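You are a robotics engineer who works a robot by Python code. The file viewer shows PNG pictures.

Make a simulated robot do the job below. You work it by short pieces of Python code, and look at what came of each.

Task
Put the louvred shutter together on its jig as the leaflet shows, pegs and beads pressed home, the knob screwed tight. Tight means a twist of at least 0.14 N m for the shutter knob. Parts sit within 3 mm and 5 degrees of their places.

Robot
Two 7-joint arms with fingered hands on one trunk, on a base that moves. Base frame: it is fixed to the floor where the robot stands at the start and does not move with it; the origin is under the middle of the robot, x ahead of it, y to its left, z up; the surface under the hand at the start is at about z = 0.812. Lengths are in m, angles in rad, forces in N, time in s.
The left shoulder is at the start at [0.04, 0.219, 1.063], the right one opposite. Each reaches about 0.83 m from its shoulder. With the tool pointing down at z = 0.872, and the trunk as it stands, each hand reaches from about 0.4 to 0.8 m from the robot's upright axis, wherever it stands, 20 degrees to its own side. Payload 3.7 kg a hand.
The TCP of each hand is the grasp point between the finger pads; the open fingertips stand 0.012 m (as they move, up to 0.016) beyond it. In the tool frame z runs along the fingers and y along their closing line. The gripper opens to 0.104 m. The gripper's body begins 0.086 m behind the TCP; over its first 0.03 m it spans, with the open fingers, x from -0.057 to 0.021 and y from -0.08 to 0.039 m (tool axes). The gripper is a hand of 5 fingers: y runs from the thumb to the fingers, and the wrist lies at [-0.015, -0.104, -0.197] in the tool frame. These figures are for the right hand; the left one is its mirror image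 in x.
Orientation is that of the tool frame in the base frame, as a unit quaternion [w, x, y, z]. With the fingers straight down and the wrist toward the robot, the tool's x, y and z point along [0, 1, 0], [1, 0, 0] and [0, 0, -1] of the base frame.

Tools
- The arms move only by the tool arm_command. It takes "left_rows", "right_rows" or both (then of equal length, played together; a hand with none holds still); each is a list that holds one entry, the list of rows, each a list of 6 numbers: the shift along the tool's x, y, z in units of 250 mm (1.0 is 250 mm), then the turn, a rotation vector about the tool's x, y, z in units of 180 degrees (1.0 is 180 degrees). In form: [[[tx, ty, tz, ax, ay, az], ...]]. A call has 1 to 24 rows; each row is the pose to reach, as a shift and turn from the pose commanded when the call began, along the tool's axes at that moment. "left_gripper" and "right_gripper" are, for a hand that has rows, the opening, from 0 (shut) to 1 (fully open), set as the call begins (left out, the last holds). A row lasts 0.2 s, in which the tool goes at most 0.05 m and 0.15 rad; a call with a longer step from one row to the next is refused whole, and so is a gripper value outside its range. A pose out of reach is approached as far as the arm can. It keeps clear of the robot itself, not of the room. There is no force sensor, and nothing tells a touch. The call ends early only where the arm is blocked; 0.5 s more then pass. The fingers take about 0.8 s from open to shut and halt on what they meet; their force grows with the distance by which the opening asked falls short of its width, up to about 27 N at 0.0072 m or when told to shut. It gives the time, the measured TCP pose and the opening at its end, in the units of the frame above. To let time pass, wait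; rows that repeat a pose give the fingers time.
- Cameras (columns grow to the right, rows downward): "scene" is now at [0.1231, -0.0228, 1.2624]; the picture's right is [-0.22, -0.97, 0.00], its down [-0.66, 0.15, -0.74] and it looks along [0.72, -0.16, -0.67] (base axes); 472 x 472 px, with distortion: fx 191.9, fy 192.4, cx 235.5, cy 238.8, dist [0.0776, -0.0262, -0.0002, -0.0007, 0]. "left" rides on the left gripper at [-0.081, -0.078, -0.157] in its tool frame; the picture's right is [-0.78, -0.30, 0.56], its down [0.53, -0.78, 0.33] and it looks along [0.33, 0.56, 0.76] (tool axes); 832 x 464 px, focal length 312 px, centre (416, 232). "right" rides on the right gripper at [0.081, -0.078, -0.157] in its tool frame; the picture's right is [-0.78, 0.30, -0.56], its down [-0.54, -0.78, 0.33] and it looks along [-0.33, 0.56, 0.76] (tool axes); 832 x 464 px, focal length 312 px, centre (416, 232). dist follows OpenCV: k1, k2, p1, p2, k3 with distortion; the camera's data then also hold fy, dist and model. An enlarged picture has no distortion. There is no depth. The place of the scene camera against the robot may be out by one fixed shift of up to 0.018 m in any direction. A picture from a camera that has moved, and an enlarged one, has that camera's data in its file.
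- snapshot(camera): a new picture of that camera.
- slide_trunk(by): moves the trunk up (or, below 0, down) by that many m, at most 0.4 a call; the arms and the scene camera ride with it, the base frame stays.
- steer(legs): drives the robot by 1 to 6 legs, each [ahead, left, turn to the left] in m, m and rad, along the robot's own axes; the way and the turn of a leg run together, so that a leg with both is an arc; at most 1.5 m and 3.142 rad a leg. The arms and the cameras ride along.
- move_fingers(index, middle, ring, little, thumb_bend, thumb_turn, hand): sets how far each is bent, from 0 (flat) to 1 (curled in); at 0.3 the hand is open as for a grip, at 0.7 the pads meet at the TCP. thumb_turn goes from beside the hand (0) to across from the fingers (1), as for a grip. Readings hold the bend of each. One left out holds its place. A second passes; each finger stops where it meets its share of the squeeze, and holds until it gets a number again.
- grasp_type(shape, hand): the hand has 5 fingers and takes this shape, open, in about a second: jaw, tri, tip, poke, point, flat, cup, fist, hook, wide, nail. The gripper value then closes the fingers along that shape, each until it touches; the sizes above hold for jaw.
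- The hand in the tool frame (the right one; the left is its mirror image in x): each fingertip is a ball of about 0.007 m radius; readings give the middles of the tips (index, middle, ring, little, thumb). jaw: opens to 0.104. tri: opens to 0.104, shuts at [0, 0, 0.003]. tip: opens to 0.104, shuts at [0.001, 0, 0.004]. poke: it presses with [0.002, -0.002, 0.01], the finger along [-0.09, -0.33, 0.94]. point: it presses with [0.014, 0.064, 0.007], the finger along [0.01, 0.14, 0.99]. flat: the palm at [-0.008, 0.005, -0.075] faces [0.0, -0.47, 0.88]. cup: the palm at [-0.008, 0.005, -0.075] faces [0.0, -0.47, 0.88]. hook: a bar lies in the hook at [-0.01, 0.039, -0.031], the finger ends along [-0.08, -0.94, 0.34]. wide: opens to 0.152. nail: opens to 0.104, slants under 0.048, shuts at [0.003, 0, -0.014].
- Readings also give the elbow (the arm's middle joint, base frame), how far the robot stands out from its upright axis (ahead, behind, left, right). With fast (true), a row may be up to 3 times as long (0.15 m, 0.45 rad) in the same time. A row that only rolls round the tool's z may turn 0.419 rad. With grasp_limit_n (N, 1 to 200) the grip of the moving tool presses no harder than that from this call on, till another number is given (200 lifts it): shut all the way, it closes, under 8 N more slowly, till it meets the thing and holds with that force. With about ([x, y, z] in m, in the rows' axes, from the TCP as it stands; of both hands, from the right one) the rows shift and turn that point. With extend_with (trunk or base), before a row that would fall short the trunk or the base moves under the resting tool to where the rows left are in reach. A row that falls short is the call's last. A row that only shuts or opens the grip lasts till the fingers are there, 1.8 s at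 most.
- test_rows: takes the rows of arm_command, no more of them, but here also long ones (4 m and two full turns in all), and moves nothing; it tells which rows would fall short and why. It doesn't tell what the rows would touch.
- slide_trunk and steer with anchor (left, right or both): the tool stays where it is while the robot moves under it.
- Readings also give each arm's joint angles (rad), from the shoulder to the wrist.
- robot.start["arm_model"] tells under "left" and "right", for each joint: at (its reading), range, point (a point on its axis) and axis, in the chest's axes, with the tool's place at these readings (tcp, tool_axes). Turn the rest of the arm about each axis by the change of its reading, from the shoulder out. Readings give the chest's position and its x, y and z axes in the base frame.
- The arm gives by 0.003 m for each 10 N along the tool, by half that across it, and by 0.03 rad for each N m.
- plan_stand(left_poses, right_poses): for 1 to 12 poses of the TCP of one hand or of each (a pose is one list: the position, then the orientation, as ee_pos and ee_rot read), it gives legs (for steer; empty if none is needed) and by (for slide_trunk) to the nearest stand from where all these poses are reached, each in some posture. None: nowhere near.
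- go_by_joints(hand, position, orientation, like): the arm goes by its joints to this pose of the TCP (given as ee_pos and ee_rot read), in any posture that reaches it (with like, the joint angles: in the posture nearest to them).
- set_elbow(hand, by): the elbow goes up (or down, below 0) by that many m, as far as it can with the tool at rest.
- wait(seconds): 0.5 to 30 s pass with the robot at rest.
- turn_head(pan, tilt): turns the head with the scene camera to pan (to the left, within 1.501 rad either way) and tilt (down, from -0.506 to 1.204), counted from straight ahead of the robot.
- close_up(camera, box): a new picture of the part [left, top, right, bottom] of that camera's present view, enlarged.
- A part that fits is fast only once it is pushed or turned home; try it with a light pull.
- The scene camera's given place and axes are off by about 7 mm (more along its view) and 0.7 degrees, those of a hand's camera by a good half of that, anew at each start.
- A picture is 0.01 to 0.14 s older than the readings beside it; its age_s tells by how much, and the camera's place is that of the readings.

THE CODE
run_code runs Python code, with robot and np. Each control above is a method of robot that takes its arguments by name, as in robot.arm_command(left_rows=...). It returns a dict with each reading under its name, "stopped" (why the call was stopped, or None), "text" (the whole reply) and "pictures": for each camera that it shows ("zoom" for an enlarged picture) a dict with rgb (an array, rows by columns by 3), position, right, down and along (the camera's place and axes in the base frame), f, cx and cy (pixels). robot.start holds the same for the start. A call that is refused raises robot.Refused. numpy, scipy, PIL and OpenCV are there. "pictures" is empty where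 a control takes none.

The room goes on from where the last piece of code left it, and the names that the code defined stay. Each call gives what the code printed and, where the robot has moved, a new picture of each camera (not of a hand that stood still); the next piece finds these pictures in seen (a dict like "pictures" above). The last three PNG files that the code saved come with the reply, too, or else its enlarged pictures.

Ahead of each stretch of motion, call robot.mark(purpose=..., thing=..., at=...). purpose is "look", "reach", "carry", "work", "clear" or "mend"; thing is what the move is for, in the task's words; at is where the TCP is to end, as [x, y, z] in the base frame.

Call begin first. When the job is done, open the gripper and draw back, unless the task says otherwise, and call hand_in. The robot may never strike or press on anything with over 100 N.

Request:
begin()

```text
The code runs in /workdir/runs/start0.
clock: 0.0
left_ee_pos: [0.5343, 0.2505, 1.0952]
left_ee_rot: [0.0, 0.707, 0.707, 0.0]
left_grip_width: 0.1036
left_shape: jaw
left_bend: [0.3, 0.3, 0.3, 0.3, 0.3, 0.97]
left_fingertips: [[-0.0062, 0.0579, 0.0035], [0.0107, 0.0589, 0.0038], [0.0284, 0.0597, 0.0003], [0.0431, 0.0566, -0.0193], [-0.0005, -0.0593, 0.0024]]
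left_joint angles: [1.574, 0.695, -0.747, 1.602, 1.072, -1.92, 0.614]
left_elbow: [0.2911, 0.4109, 1.0783]
right_ee_pos: [0.5435, -0.2212, 1.0623]
right_ee_rot: [-0.001, 0.707, 0.707, -0.001]
right_grip_width: 0.1037
right_shape: jaw
right_bend: [0.3, 0.3, 0.3, 0.3, 0.3, 0.97]
right_fingertips: [[0.0059, 0.0578, 0.0033], [-0.0112, 0.0592, 0.0044], [-0.0286, 0.0583, 0.0], [-0.0425, 0.0571, -0.0191], [-0.0001, -0.0593, 0.0016]]
right_joint angles: [1.573, 0.702, -0.89, 1.649, -2.042, 1.81, -2.419]
right_elbow: [0.2933, -0.4107, 1.0797]
trunk travel left (down, up): [-0.3, 0.171]
robot x, y, heading: [-0.0028, 0.0001, 0.0]
stands out: [0.62, 0.398, 0.492, 0.491]
chest position: [0.0029, 0.0007, 1.0628]
chest axes: [[1.0, 0.0, -0.0022], [0.0, 1.0, -0.0001], [0.0022, 0.0001, 1.0]]
head pan, tilt: [-0.223, 0.737]
at 0 s; pictures: scene, right, left
```

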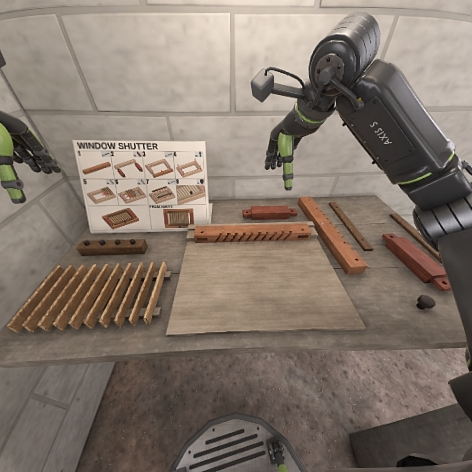

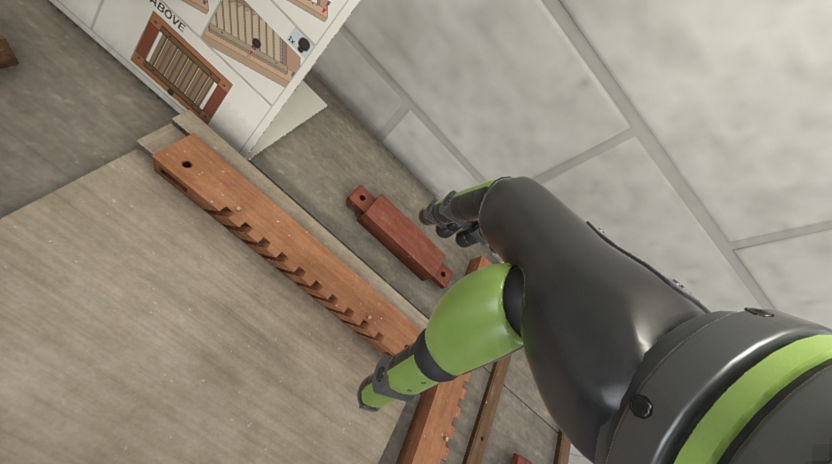

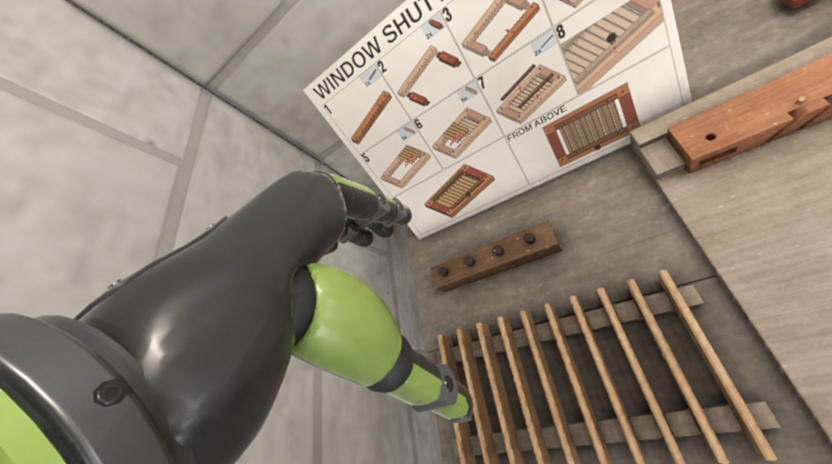

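```python
from PIL import Image
import cv2
def save(p,name):
    Image.fromarray(p['rgb'] if isinstance(p,dict) else p).save(name)
r=robot.close_up(camera='scene',box=[65,130,220,240]); print(r['text']); save(r['pictures']['zoom'],'a.png')
r=robot.close_up(camera='left',box=[300,0,700,240]); save(r['pictures']['zoom'],'b.png')
print(r['pictures']['zoom'].keys(), r['pictures']['zoom']['rgb'].shape)
print({k:v for k,v in robot.start.items() if k not in('pictures','text')})
for k,p in robot.start['pictures'].items(): print(k,{a:b for a,b in p.items() if a!='rgb'})
```

```text
3.19 times; it has an f, cx and cy of its own
dict_keys(['position', 'right', 'down', 'along', 'f', 'cx', 'cy', 'age_s', 'rgb']) (464, 832, 3)
{'stopped': None, 'clock': 0.0, 'left_ee_pos': [0.5343, 0.2505, 1.0952], 'left_ee_rot': [0.0, 0.707, 0.707, 0.0], 'left_grip_width': 0.1036, 'left_shape': 'jaw', 'left_bend': [0.3, 0.3, 0.3, 0.3, 0.3, 0.97], 'left_fingertips': [[-0.0062, 0.0579, 0.0035], [0.0107, 0.0589, 0.0038], [0.0284, 0.0597, 0.0003], [0.0431, 0.0566, -0.0193], [-0.0005, -0.0593, 0.0024]], 'left_joint angles': [1.574, 0.695, -0.747, 1.602, 1.072, -1.92, 0.614], 'left_elbow': [0.2911, 0.4109, 1.0783], 'right_ee_pos': [0.5435, -0.2212, 1.0623], 'right_ee_rot': [-0.001, 0.707, 0.707, -0.001], 'right_grip_width': 0.1037, 'right_shape': 'jaw', 'right_bend': [0.3, 0.3, 0.3, 0.3, 0.3, 0.97], 'right_fingertips': [[0.0059, 0.0578, 0.0033], [-0.0112, 0.0592, 0.0044], [-0.0286, 0.0583, 0.0], [-0.0425, 0.0571, -0.0191], [-0.0001, -0.0593, 0.0016]], 'right_joint angles': [1.573, 0.702, -0.89, 1.649, -2.042, 1.81, -2.419], 'right_elbow': [0.2933, -0.4107, 1.0797], 'trunk travel left (down, up)': [-0.3, 0.171], 'robot x, y, heading': [-0.0028, 0.0001, 0.0], 'stands out': [0.62, 0.398, 0.492, 0.491], 'chest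 position': [0.0029, 0.0007, 1.0628], 'chest axes': [[1.0, 0.0, -0.0022], [0.0, 1.0, -0.0001], [0.0022, 0.0001, 1.0]], 'head pan, tilt': [-0.223, 0.737], 'arm_model': {'left': {'at': [1.57499, 0.69516, -0.747, 1.60308, 1.07216, -1.91899, 0.6147], 'range': [[-1.15192, 2.96706], [-0.40143, 2.56563], [-2.56563, 2.56563], [0.03491, 2.51327], [-2.86234, 2.86234], [-2.00713, 2.00713], [-3.00197, 3.00197]], 'point': [[0.0376, 0.1505, 0.0007], [0.0376, 0.2191, 0.0007], [0.1107, 0.28, 0.0012], [0.2898, 0.4118, 0.017], [0.3434, 0.3735, 0.0866], [0.4242, 0.2655, 0.2331], [0.4574, 0.2655, 0.1893]], 'axis': [[0.0, -1.0, -0.0001], [-0.0065, -0.0001, 1.0], [-0.7679, -0.6405, -0.005], [0.4744, -0.5634, -0.6764], [-0.4055, 0.5421, -0.736], [-0.4593, -0.817, -0.3487], [-0.6045, -0.0002, 0.7966]], 'slides': [False, False, False, False, False, False, False], 'tcp': [0.5293, 0.2506, 0.0362], 'tool_axes': [[-0.0001, 1.0, 0.0001], [1.0, 0.0001, 0.0034], [0.0034, 0.0001, -1.0]]}, 'right': {'at': [1.57307, 0.7011, -0.89099, 1.64951, -2.04256, 1.80938, -2.41833], 'range': [[-1.15192, 2.96706], [-0.40143, 2.56563], [-2.56563, 2.56563], [0.03491, 2.51327], [-2.86234, 2.86234], [-2.00713, 2.00713], [-3.00197, 3.00197]], 'point': [[0.0376, -0.1507, 0.0007], [0.0376, -0.2192, 0.0007], [0.1103, -0.2806, 0.001], [0.29, -0.412, 0.0144], [0.347, -0.3636, 0.0743], [0.434, -0.2356, 0.1995], [0.4672, -0.2356, 0.1557]], 'axis': [[0.0, -1.0, -0.0001], [0.0045, 0.0001, -1.0], [0.7641, -0.6451, 0.0034], [-0.4091, -0.4804, 0.7758], [0.4372, 0.6431, 0.6288], [-0.5275, 0.7496, -0.3998], [0.6044, 0.0005, -0.7967]], 'slides': [False, False, False, False, False, False, False], 'tcp': [0.5391, -0.2205, 0.0026], 'tool_axes': [[-0.0004, 1.0, 0.0003], [1.0, 0.0004, 0.0033], [0.0033, 0.0003, -1.0]]}}}
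scene {'position': array([ 0.1231, -0.0228,  1.2624]), 'right': array([-2.224e-01, -9.750e-01,  6.000e-04]), 'down': array([-0.6566,  0.1493, -0.7393]), 'along': array([ 0.7207, -0.1648, -0.6734]), 'f': 191.9, 'cx': 235.5, 'cy': 238.8, 'fy': 192.4, 'dist': array([ 0.0776, -0.0262, -0.0002, -0.0007,  0.    ]), 'model': 'radial', 'age_s': 0.042}
right {'position': array([ 0.4652, -0.1405,  1.2195]), 'right': array([ 0.2967, -0.777 ,  0.5552]), 'down': array([-0.7777, -0.534 , -0.3317]), 'along': array([ 0.5542, -0.3334, -0.7626]), 'f': 312.5, 'cx': 416.0, 'cy': 232.0, 'age_s': 0.03}
left {'position': array([0.4567, 0.1693, 1.2528]), 'right': array([-0.2968, -0.7759, -0.5568]), 'down': array([-0.7773,  0.535 , -0.3311]), 'along': array([ 0.5547,  0.3345, -0.7618]), 'f': 312.5, 'cx': 416.0, 'cy': 232.0, 'age_s': 0.052}
at 0 s; pictures: a.png, b.png
```

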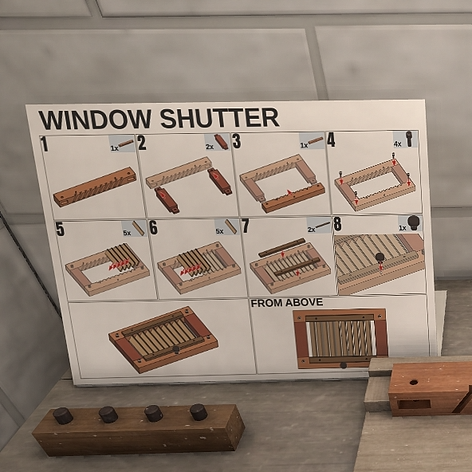

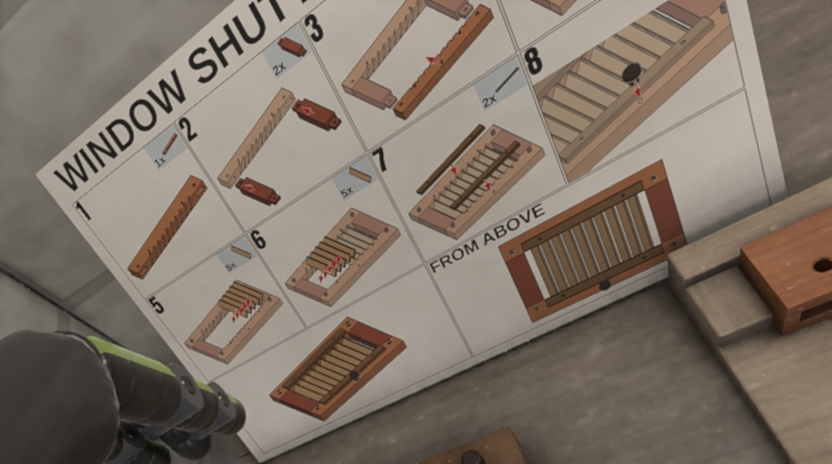

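```python
def cu(cam,box,name=None):
    r=robot.close_up(camera=cam,box=[int(b) for b in box]); p=r['pictures']['zoom']
    if name: save(p,name)
    return p
def tile(ps,name,nc=2):
    ims=[p['rgb'] if isinstance(p,dict) else p for p in ps]
    h=max(i.shape[0] for i in ims); w=max(i.shape[1] for i in ims)
    nr=(len(ims)+nc-1)//nc
    o=np.zeros((nr*h,nc*w,3),np.uint8)
    for k,i in enumerate(ims): o[(k//nc)*h:(k//nc)*h+i.shape[0],(k%nc)*w:(k%nc)*w+i.shape[1]]=i
    save(o,name)
def up(p,s=2): 
    i=p['rgb'] if isinstance(p,dict) else p
    return cv2.resize(i,None,fx=s,fy=s,interpolation=cv2.INTER_CUBIC)
ps=[cu('scene',b) for b in ([72,142,144,214],[138,142,210,214],[80,175,150,245],[140,170,215,245])]
tile([up(p,1.5) for p in ps],'a.png')
ps=[cu('left',b) for b in ([330,40,470,140],[420,0,560,90],[360,100,500,220],[480,40,620,130])]
tile(ps,'b.png')
ps=[cu('left',b) for b in ([540,0,680,90],[520,75,660,175])]+[cu('right',b) for b in ([190,0,330,90],[115,10,255,125])]
tile(ps,'c.png')
```

```text
at 0 s; pictures: a.png, b.png, c.png
```

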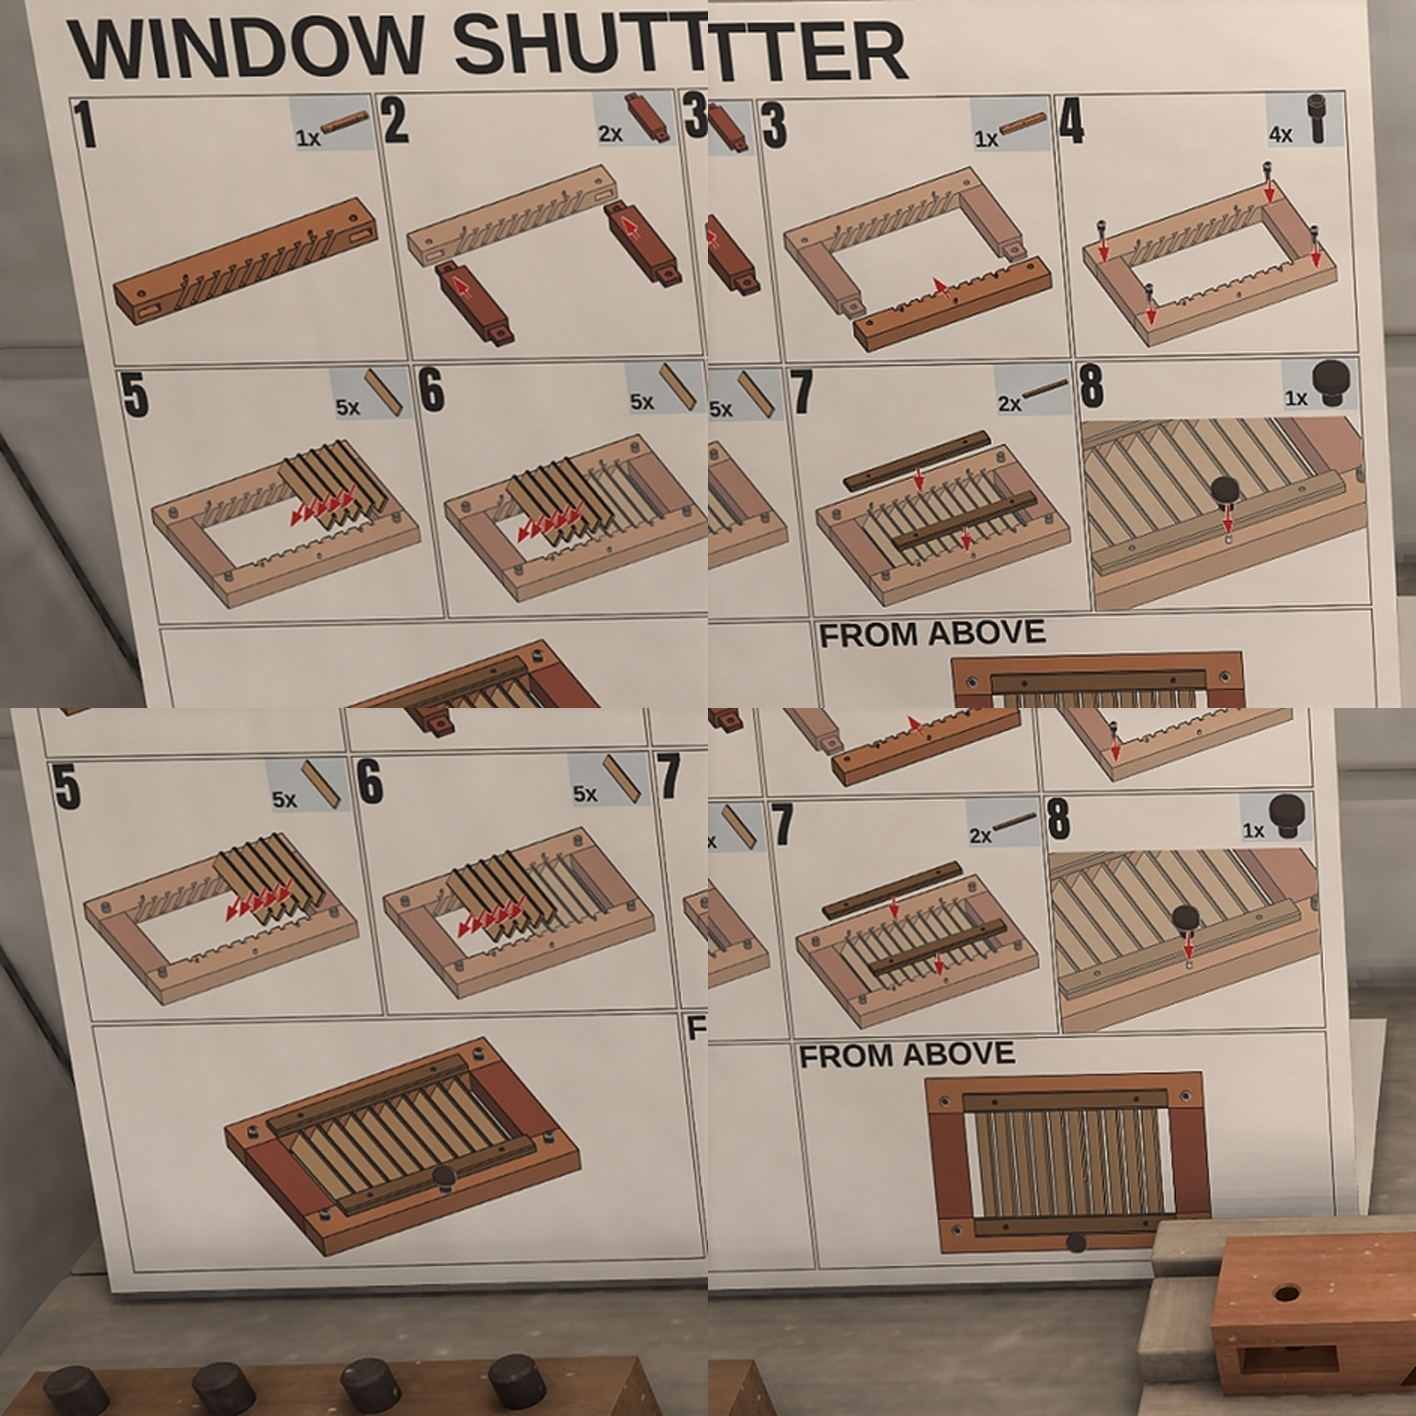

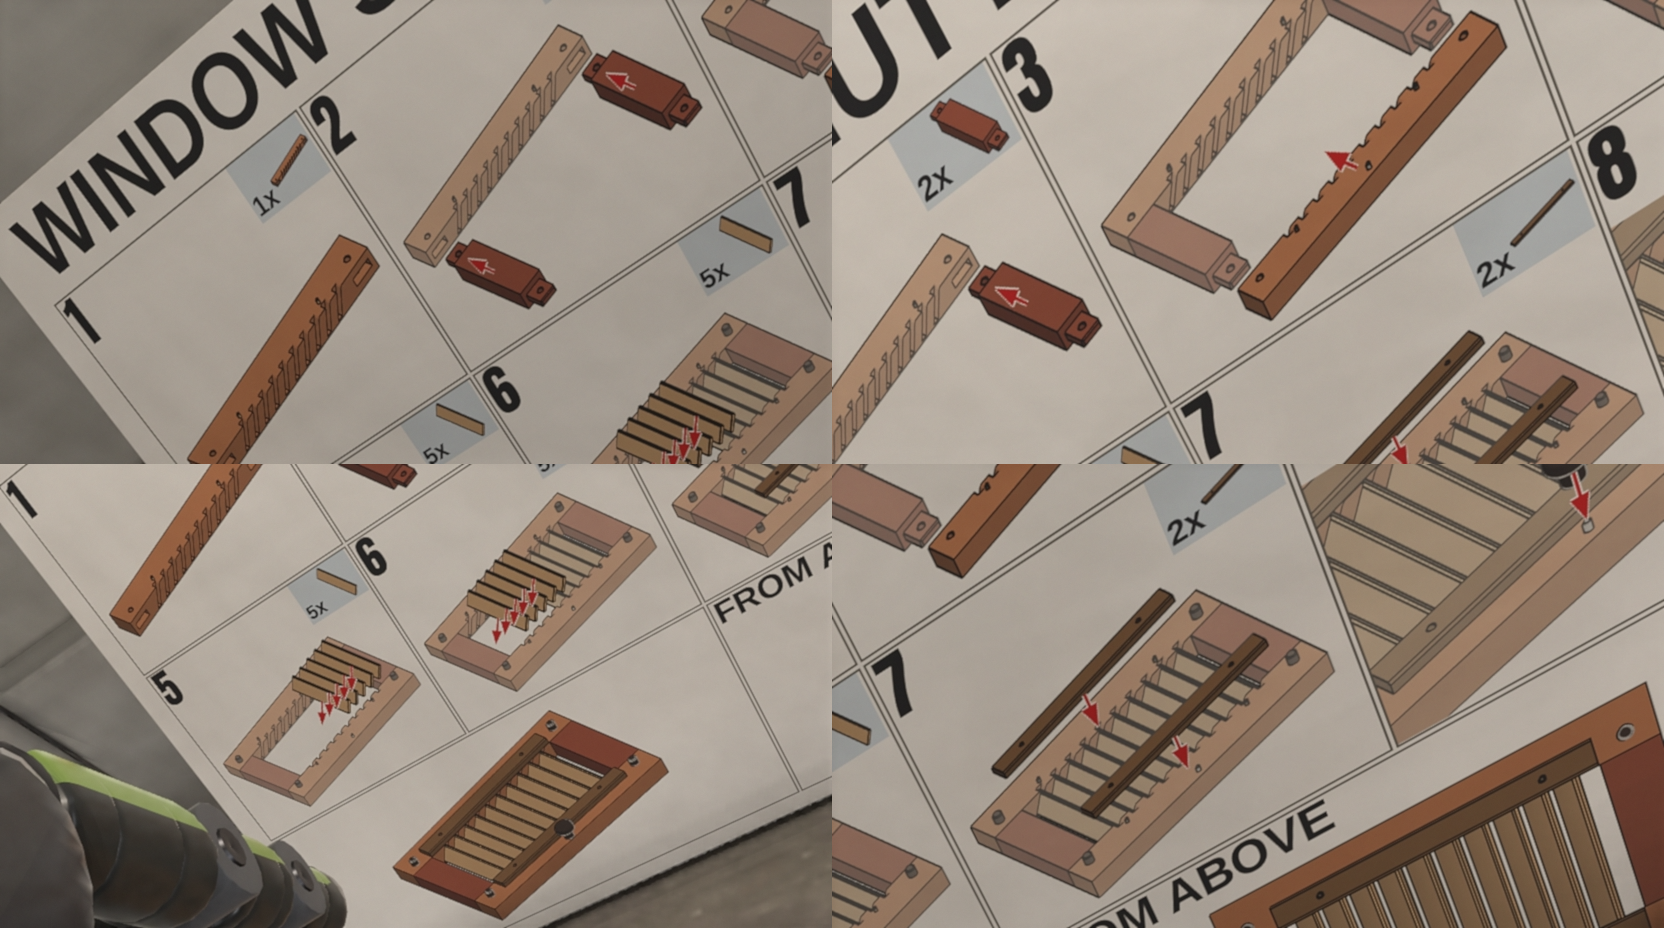

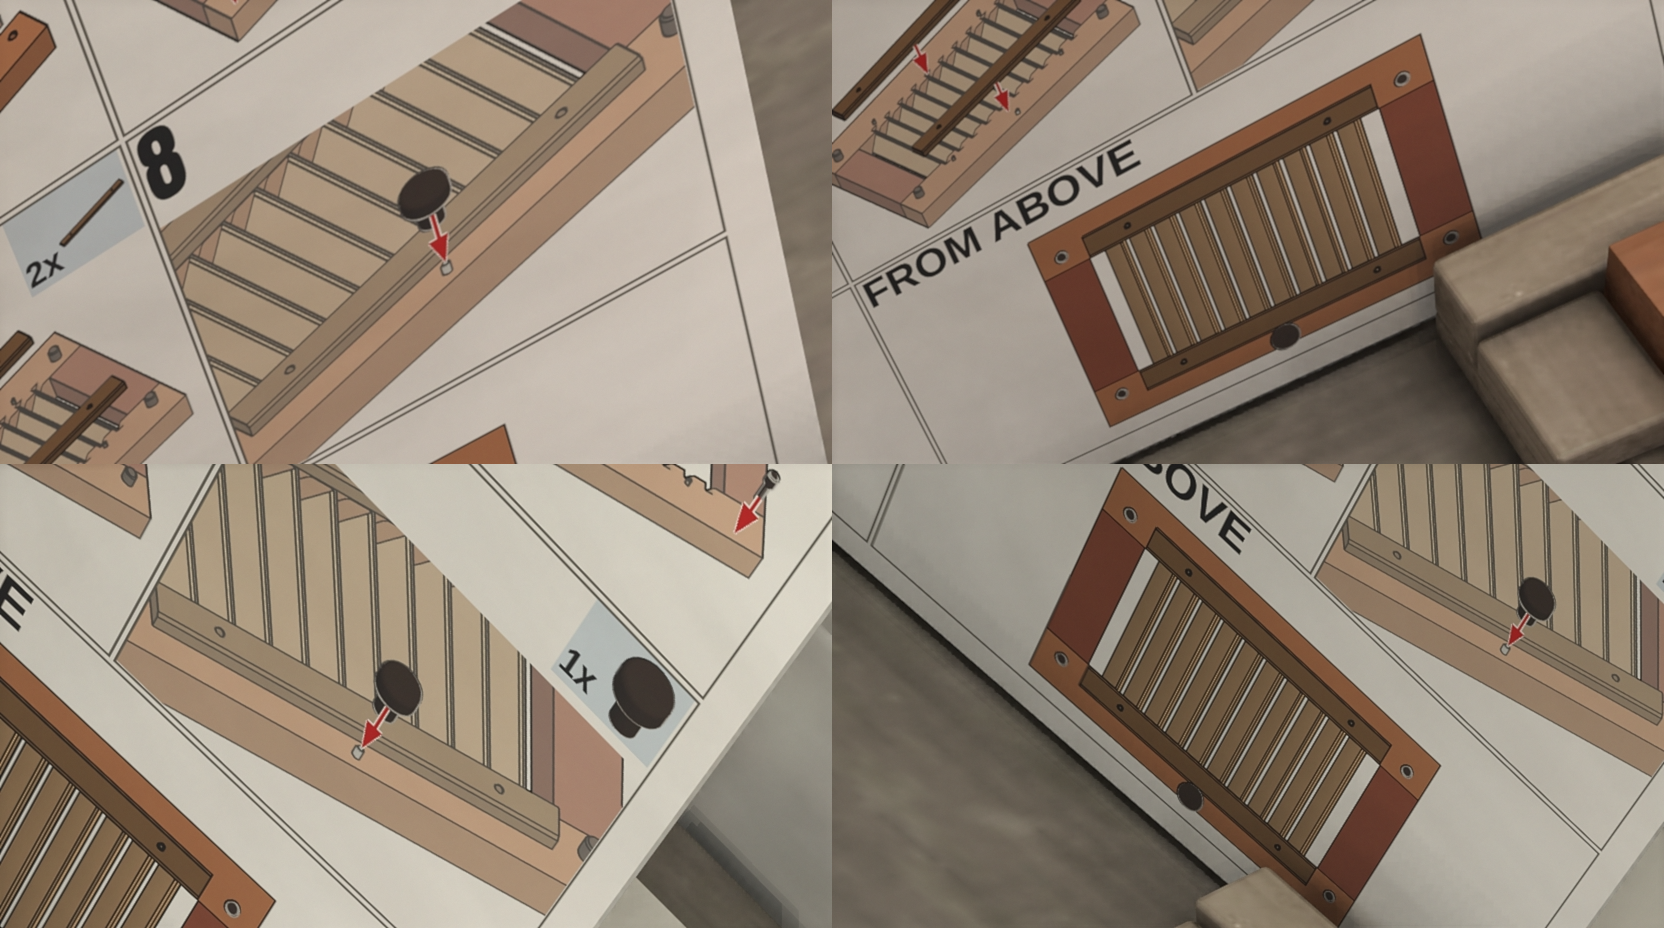

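```python
Z={}
Z['s1']=cu('scene',[170,170,330,330]);Z['s2']=cu('scene',[280,170,450,340]);Z['s3']=cu('scene',[0,200,190,390])
save(up(Z['s1'],2.5),'a.png');save(up(Z['s2'],2.5),'b.png');save(up(Z['s3'],2.5),'c.png')
```

```text
at 0 s; pictures: a.png, b.png, c.png
```

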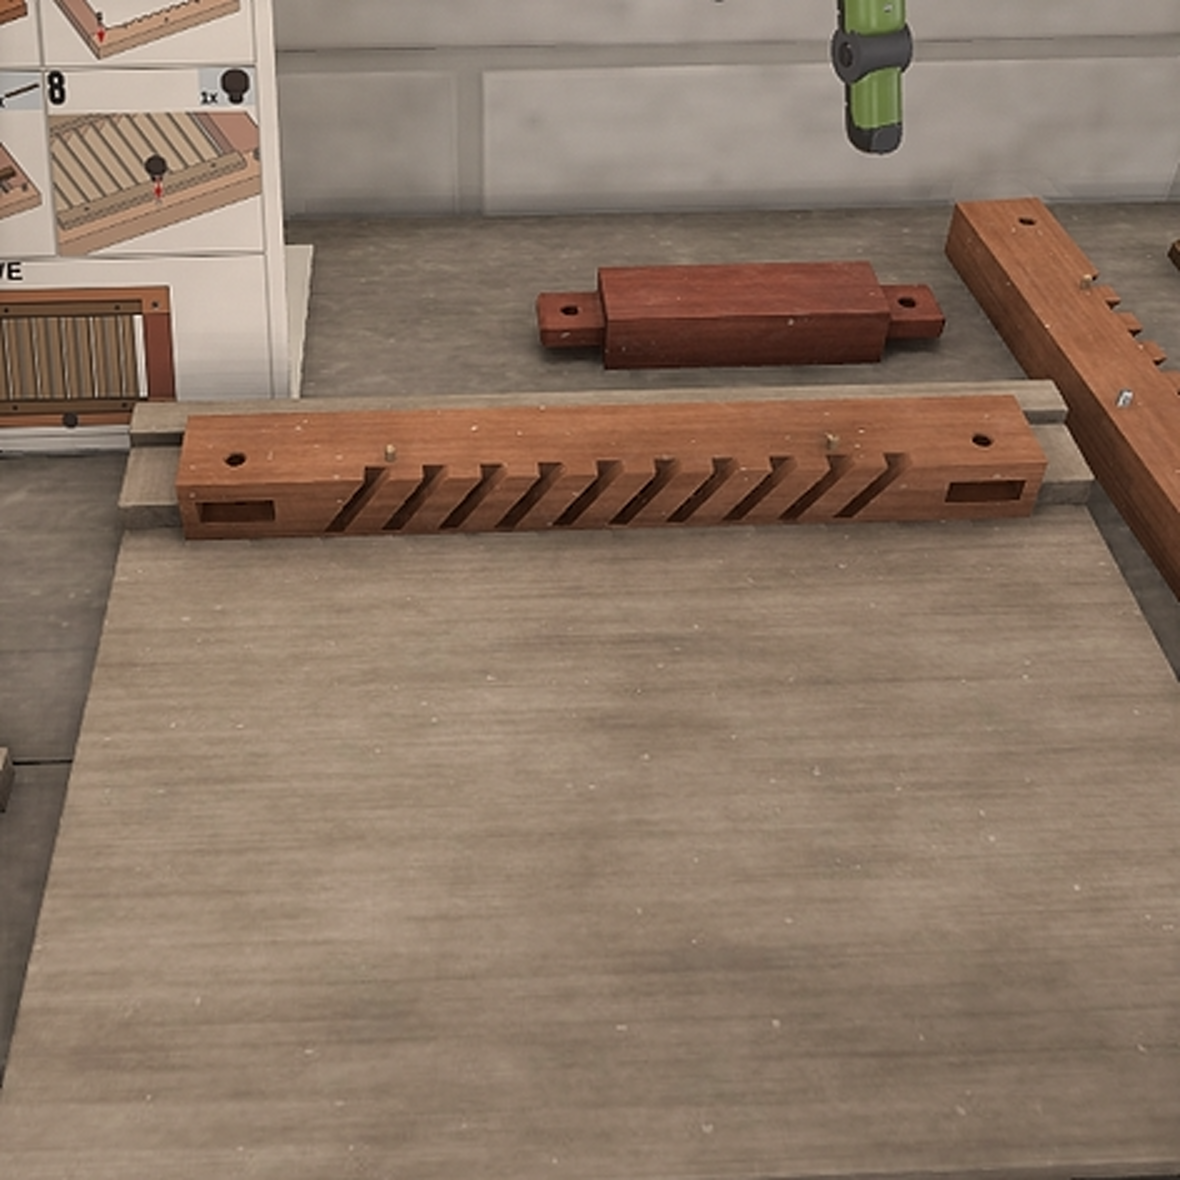

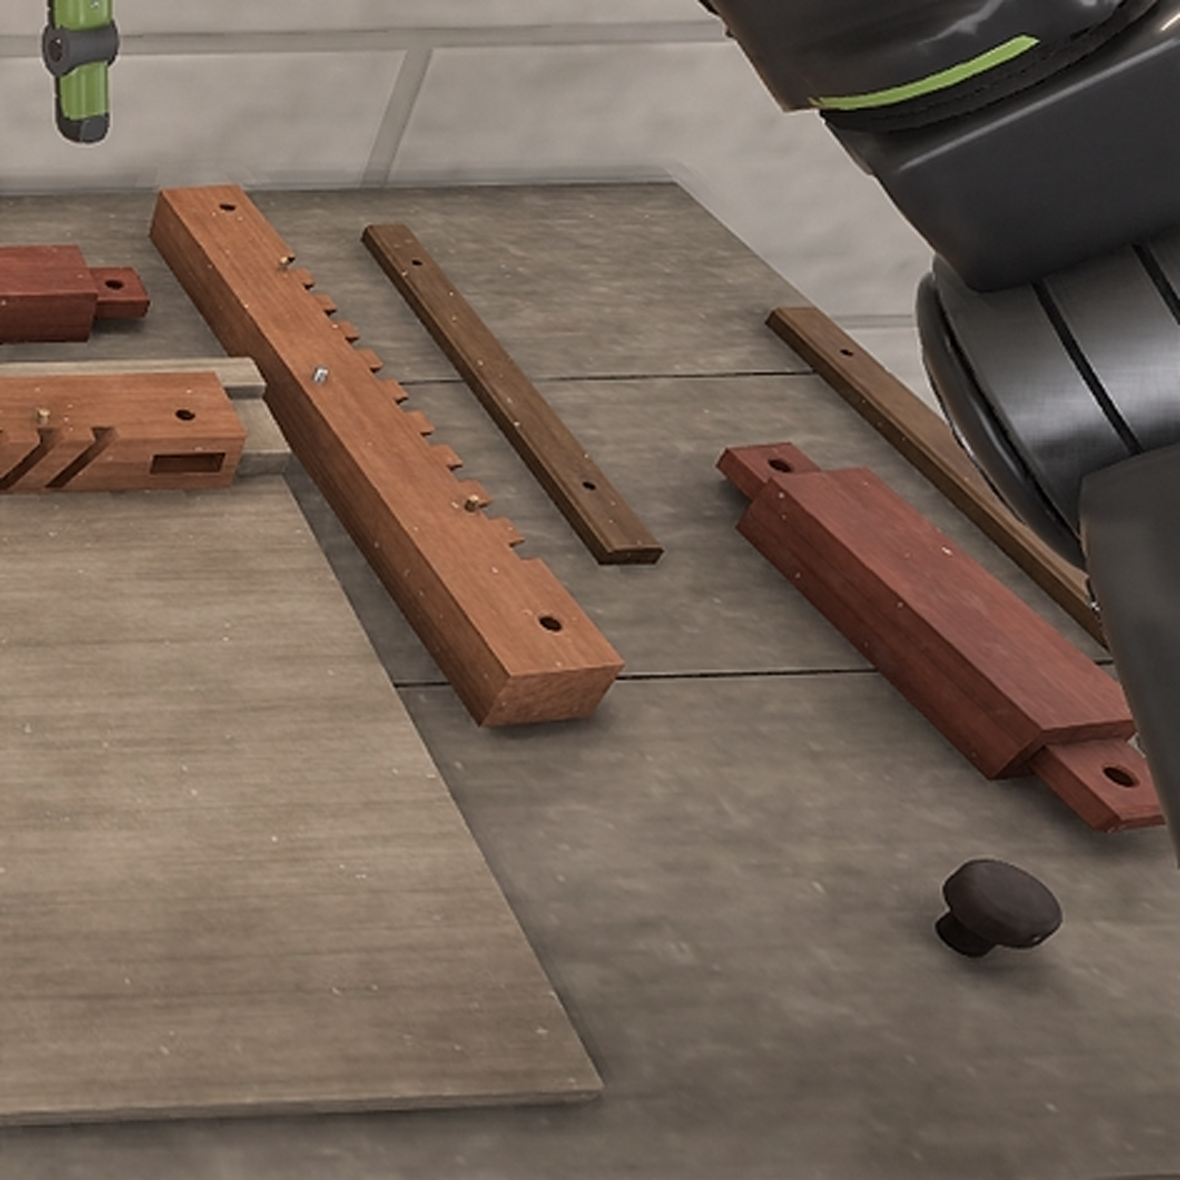

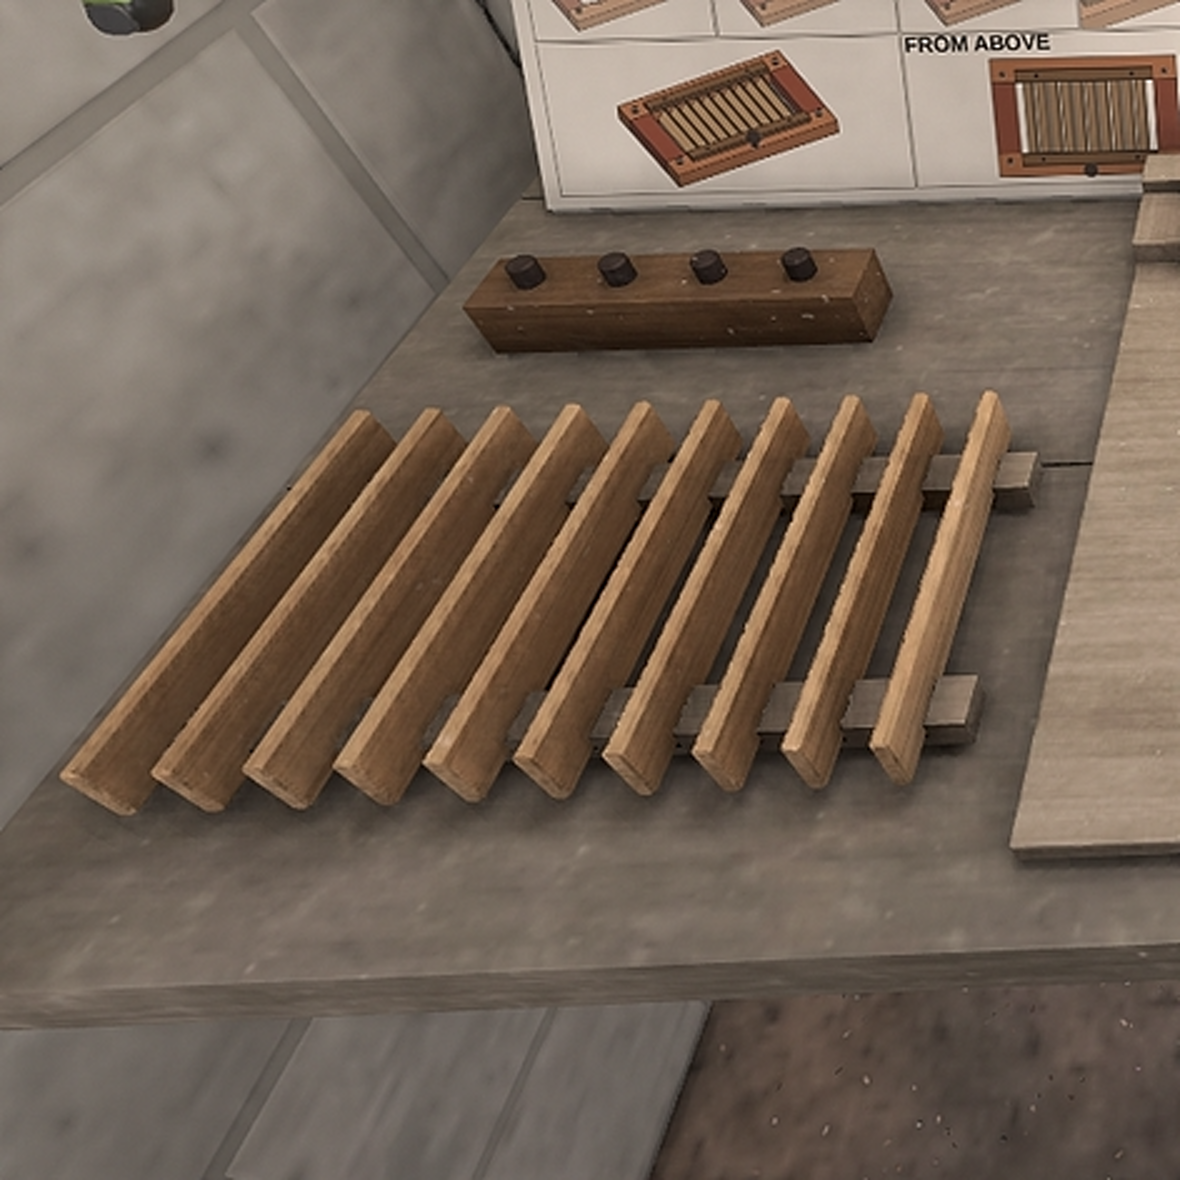

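```python
import time, os, pickle
print(os.getcwd())
t=time.time(); p=cu('scene',[170,170,249,249]); print(time.time()-t,{a:b for a,b in p.items() if a!='rgb'})
t=time.time(); p=cu('right',[100,100,239,177]); print(time.time()-t,{a:b for a,b in p.items() if a!='rgb'})
for k in Z: print({a:b for a,b in Z[k].items() if a!='rgb'})
print([m for m in dir(robot) if not m.startswith('_')])
```

```text
/workdir/runs/start0
0.890479326248169 {'position': array([ 0.1231, -0.0228,  1.2624]), 'right': array([-2.224e-01, -9.750e-01,  6.000e-04]), 'down': array([-0.6566,  0.1493, -0.7393]), 'along': array([ 0.7207, -0.1648, -0.6734]), 'f': 1155.1, 'cx': 390.6, 'cy': 410.0, 'age_s': 0.042}
0.6959569454193115 {'position': array([ 0.4652, -0.1405,  1.2195]), 'right': array([ 0.2967, -0.777 ,  0.5552]), 'down': array([-0.7777, -0.534 , -0.3317]), 'along': array([ 0.5542, -0.3334, -0.7626]), 'f': 1870.4, 'cx': 1891.5, 'cy': 791.7, 'age_s': 0.03}
{'position': array([ 0.1231, -0.0228,  1.2624]), 'right': array([-2.224e-01, -9.750e-01,  6.000e-04]), 'down': array([-0.6566,  0.1493, -0.7393]), 'along': array([ 0.7207, -0.1648, -0.6734]), 'f': 573.6, 'cx': 193.9, 'cy': 203.5, 'age_s': 0.042}
{'position': array([ 0.1231, -0.0228,  1.2624]), 'right': array([-2.224e-01, -9.750e-01,  6.000e-04]), 'down': array([-0.6566,  0.1493, -0.7393]), 'along': array([ 0.7207, -0.1648, -0.6734]), 'f': 543.8, 'cx': -114.8, 'cy': 191.9, 'age_s': 0.042}
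{'position': array([ 0.1231, -0.0228,  1.2624]), 'right': array([-2.224e-01, -9.750e-01,  6.000e-04]), 'down': array([-0.6566,  0.1493, -0.7393]), 'along': array([ 0.7207, -0.1648, -0.6734]), 'f': 493.0, 'cx': 578.9, 'cy': 98.4, 'age_s': 0.042}
['Refused', 'start']
at 0 s; pictures: 019_zoom.png, 020_zoom.png
```

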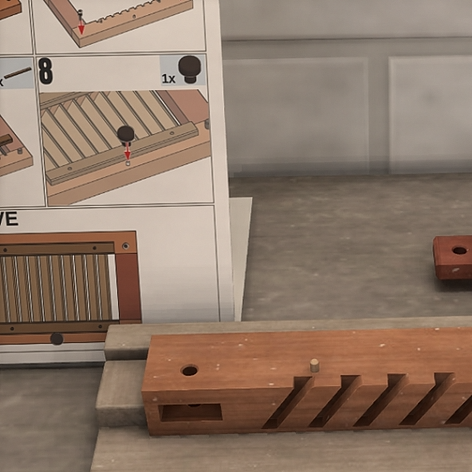

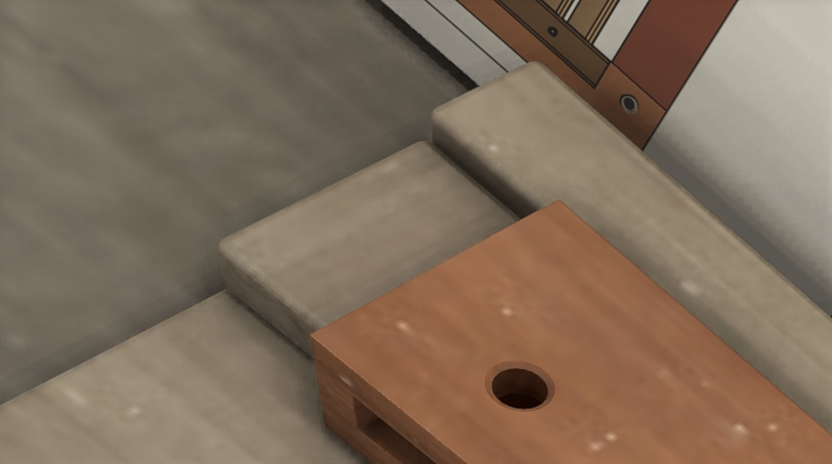

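```python
lib=r'''
import numpy as np, cv2, pickle, time
from PIL import Image
from scipy.spatial.transform import Rotation as Rot
from scipy.optimize import least_squares
np.set_printoptions(precision=4,suppress=True,linewidth=160)
A=np.array
def unit(v): v=np.asarray(v,float); return v/np.linalg.norm(v)
def camR(p):
    M=np.stack([p['right'],p['down'],p['along']],1).astype(float)
    u,s,vt=np.linalg.svd(M); return u@vt
def proj(p,X):
    X=np.asarray(X,float); c=(X-p['position'])@camR(p)
    x=c[...,0]/c[...,2]; y=c[...,1]/c[...,2]
    if p.get('dist') is not None:
        k1,k2,p1,p2,k3=p['dist']; r2=x*x+y*y; d=1+k1*r2+k2*r2**2+k3*r2**3
        x,y=x*d+2*p1*x*y+p2*(r2+2*x*x), y*d+p1*(r2+2*y*y)+2*p2*x*y
    return np.stack([p['f']*x+p['cx'],p.get('fy',p['f'])*y+p['cy']],-1)
def ray(p,uv):
    uv=np.asarray(uv,float)
    x=(uv[...,0]-p['cx'])/p['f']; y=(uv[...,1]-p['cy'])/p.get('fy',p['f'])
    if p.get('dist') is not None:
        k1,k2,p1,p2,k3=p['dist']; x0,y0=x,y
        for _ in range(30):
            r2=x*x+y*y; d=1+k1*r2+k2*r2**2+k3*r2**3
            x,y=(x0-2*p1*x*y-p2*(r2+2*x*x))/d,(y0-p1*(r2+2*y*y)-2*p2*x*y)/d
    d=np.stack([x,y,np.ones_like(x)],-1)@camR(p).T
    return d/np.linalg.norm(d,axis=-1,keepdims=True)
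def onplane(p,uv,P0,n):
    d=ray(p,uv); n=np.asarray(n,float); t=((np.asarray(P0)-p['position'])@n)/(d@n)
    return p['position']+d*t[...,None]
def onz(p,uv,z): return onplane(p,uv,[0,0,z],[0,0,1])
def tri(obs):
    M=np.zeros((3,3));b=np.zeros(3)
    for p,uv in obs:
        d=ray(p,uv);Q=np.eye(3)-np.outer(d,d);M+=Q;b+=Q@p['position']
    X=np.linalg.solve(M,b)
    return X,A([np.linalg.norm(np.cross(X-p['position'],ray(p,uv))) for p,uv in obs])
def meta(p): return {a:b for a,b in p.items() if a!='rgb'}
'''
open('lib.py','w').write(lib); exec(lib)
def mosaic(cam,box,s=6):
    # stitch zoom tiles into one undistorted picture
    W,H=(472,472) if cam=='scene' else (832,464)
    tw,th=int(np.ceil(W/s)),int(np.ceil(H/s))
    l,t,r_,b=box; ov=4 if cam!='scene' else 10
    nx=max(1,int(np.ceil((r_-l-ov)/(tw-ov)))); ny=max(1,int(np.ceil((b-t-ov)/(th-ov))))
    xs=np.linspace(l,max(l,r_-tw),nx); ys=np.linspace(t,max(t,b-th),ny)
    T=[cu(cam,[min(x,W-tw),min(y,H-th),min(x,W-tw)+tw,min(y,H-th)+th]) for y in ys for x in xs]
    f=max(p['f'] for p in T)
    x0=min(-p['cx']/p['f'] for p in T);x1=max((W-p['cx'])/p['f'] for p in T)
    y0=min(-p['cy']/p['f'] for p in T);y1=max((H-p['cy'])/p['f'] for p in T)
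    w,h=int((x1-x0)*f),int((y1-y0)*f); cx,cy=-x0*f,-y0*f
    o=np.zeros((h,w,3),np.uint8)
    for p in T:
        k=f/p['f']; M=A([[k,0,cx-k*p['cx']],[0,k,cy-k*p['cy']]])
        im=cv2.warpAffine(p['rgb'],M,(w,h),flags=cv2.INTER_CUBIC,borderMode=cv2.BORDER_REPLICATE)
        m=np.zeros((H,W),np.uint8);m[2:-2,2:-2]=255
        m=cv2.warpAffine(m,M,(w,h),flags=cv2.INTER_NEAREST)>0
        o[m]=im[m]
    q=meta(T[0]);q.update(f=f,cx=cx,cy=cy,rgb=o,cam=cam);return q
t=time.time()
M0={}
M0['scene']=mosaic('scene',[0,135,470,350])
print(time.time()-t, M0['scene']['rgb'].shape)
def ortho(p,c,ex,ey,w,h,res):
    c,ex,ey=A(c,float),A(ex,float),A(ey,float)
    nx,ny=int(w/res),int(h/res)
    U,V=np.meshgrid((np.arange(nx)-nx/2)*res,(np.arange(ny)-ny/2)*res)
    X=c+U[...,None]*ex+V[...,None]*ey
    uv=proj(p,X).astype(np.float32)
    return cv2.remap(p['rgb'],uv[...,0],uv[...,1],cv2.INTER_CUBIC)
save(ortho(M0['scene'],[0.55,-0.1,0.812],[0,-1,0],[-1,0,0],1.5,1.0,0.001),'a.png')
```

```text
22.424960136413574 (1328, 2809, 3)
at 0 s; pictures: a.png
```

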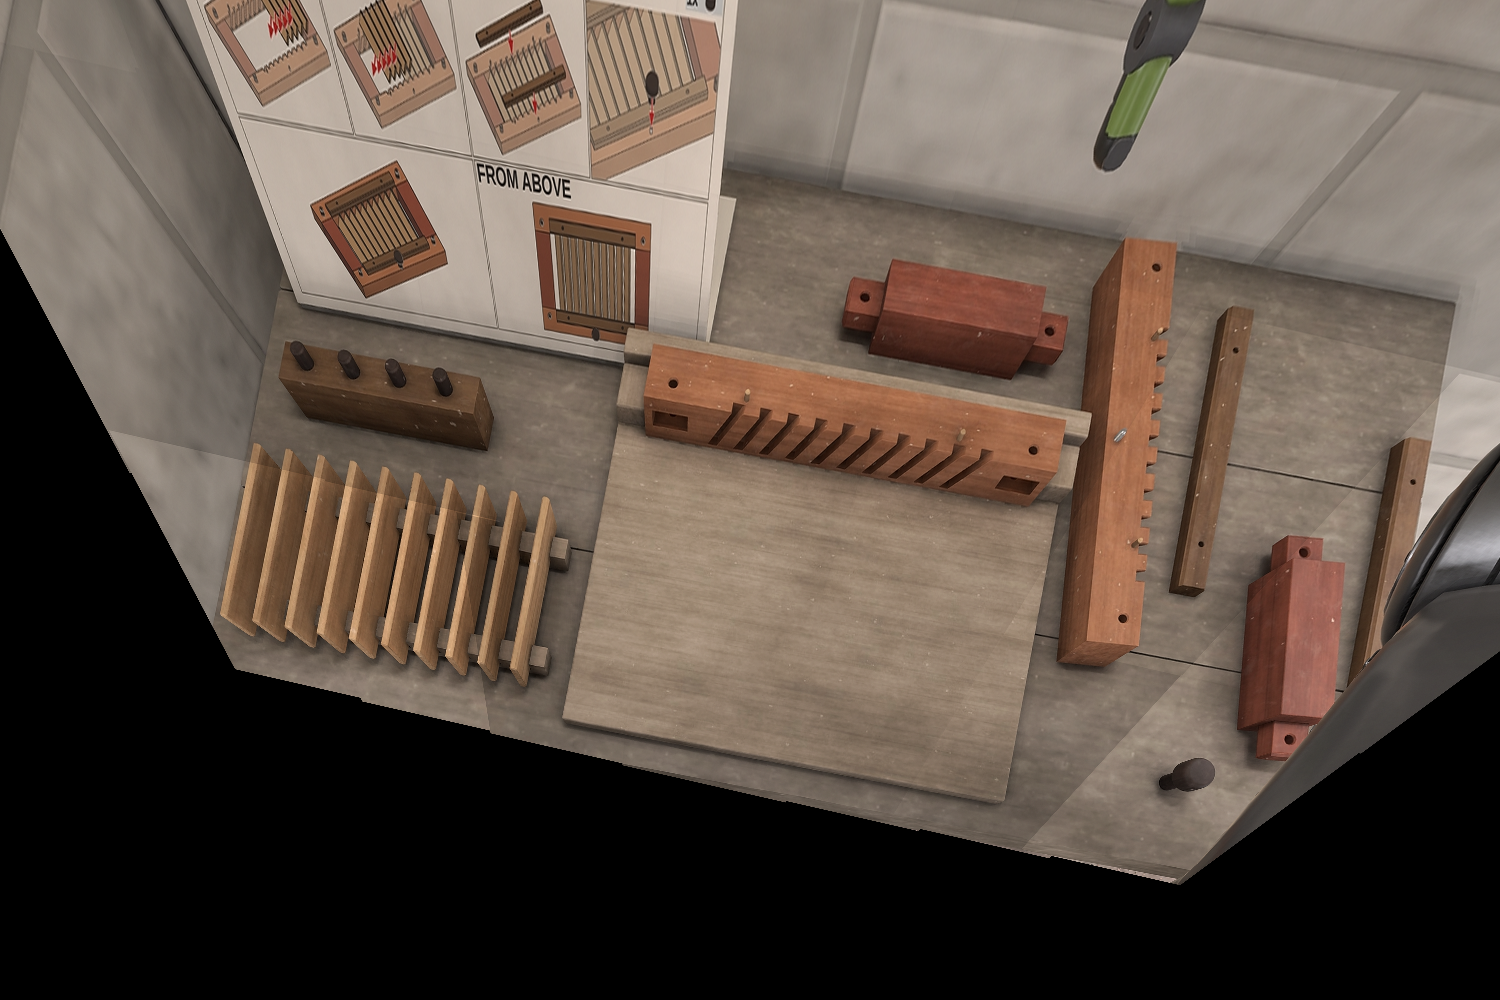

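```python
t=time.time()
M0['right']=mosaic('right',[0,0,600,464])
M0['left']=mosaic('left',[300,0,832,464])
print(time.time()-t)
pickle.dump(M0,open('M0.pkl','wb'))
save(ortho(M0['right'],[0.55,-0.1,0.812],[0,-1,0],[-1,0,0],1.5,1.0,0.001),'a.png')
save(ortho(M0['left'],[0.55,-0.1,0.812],[0,-1,0],[-1,0,0],1.5,1.0,0.001),'b.png')
```

```text
116.64193177223206
at 0 s; pictures: a.png, b.png
```

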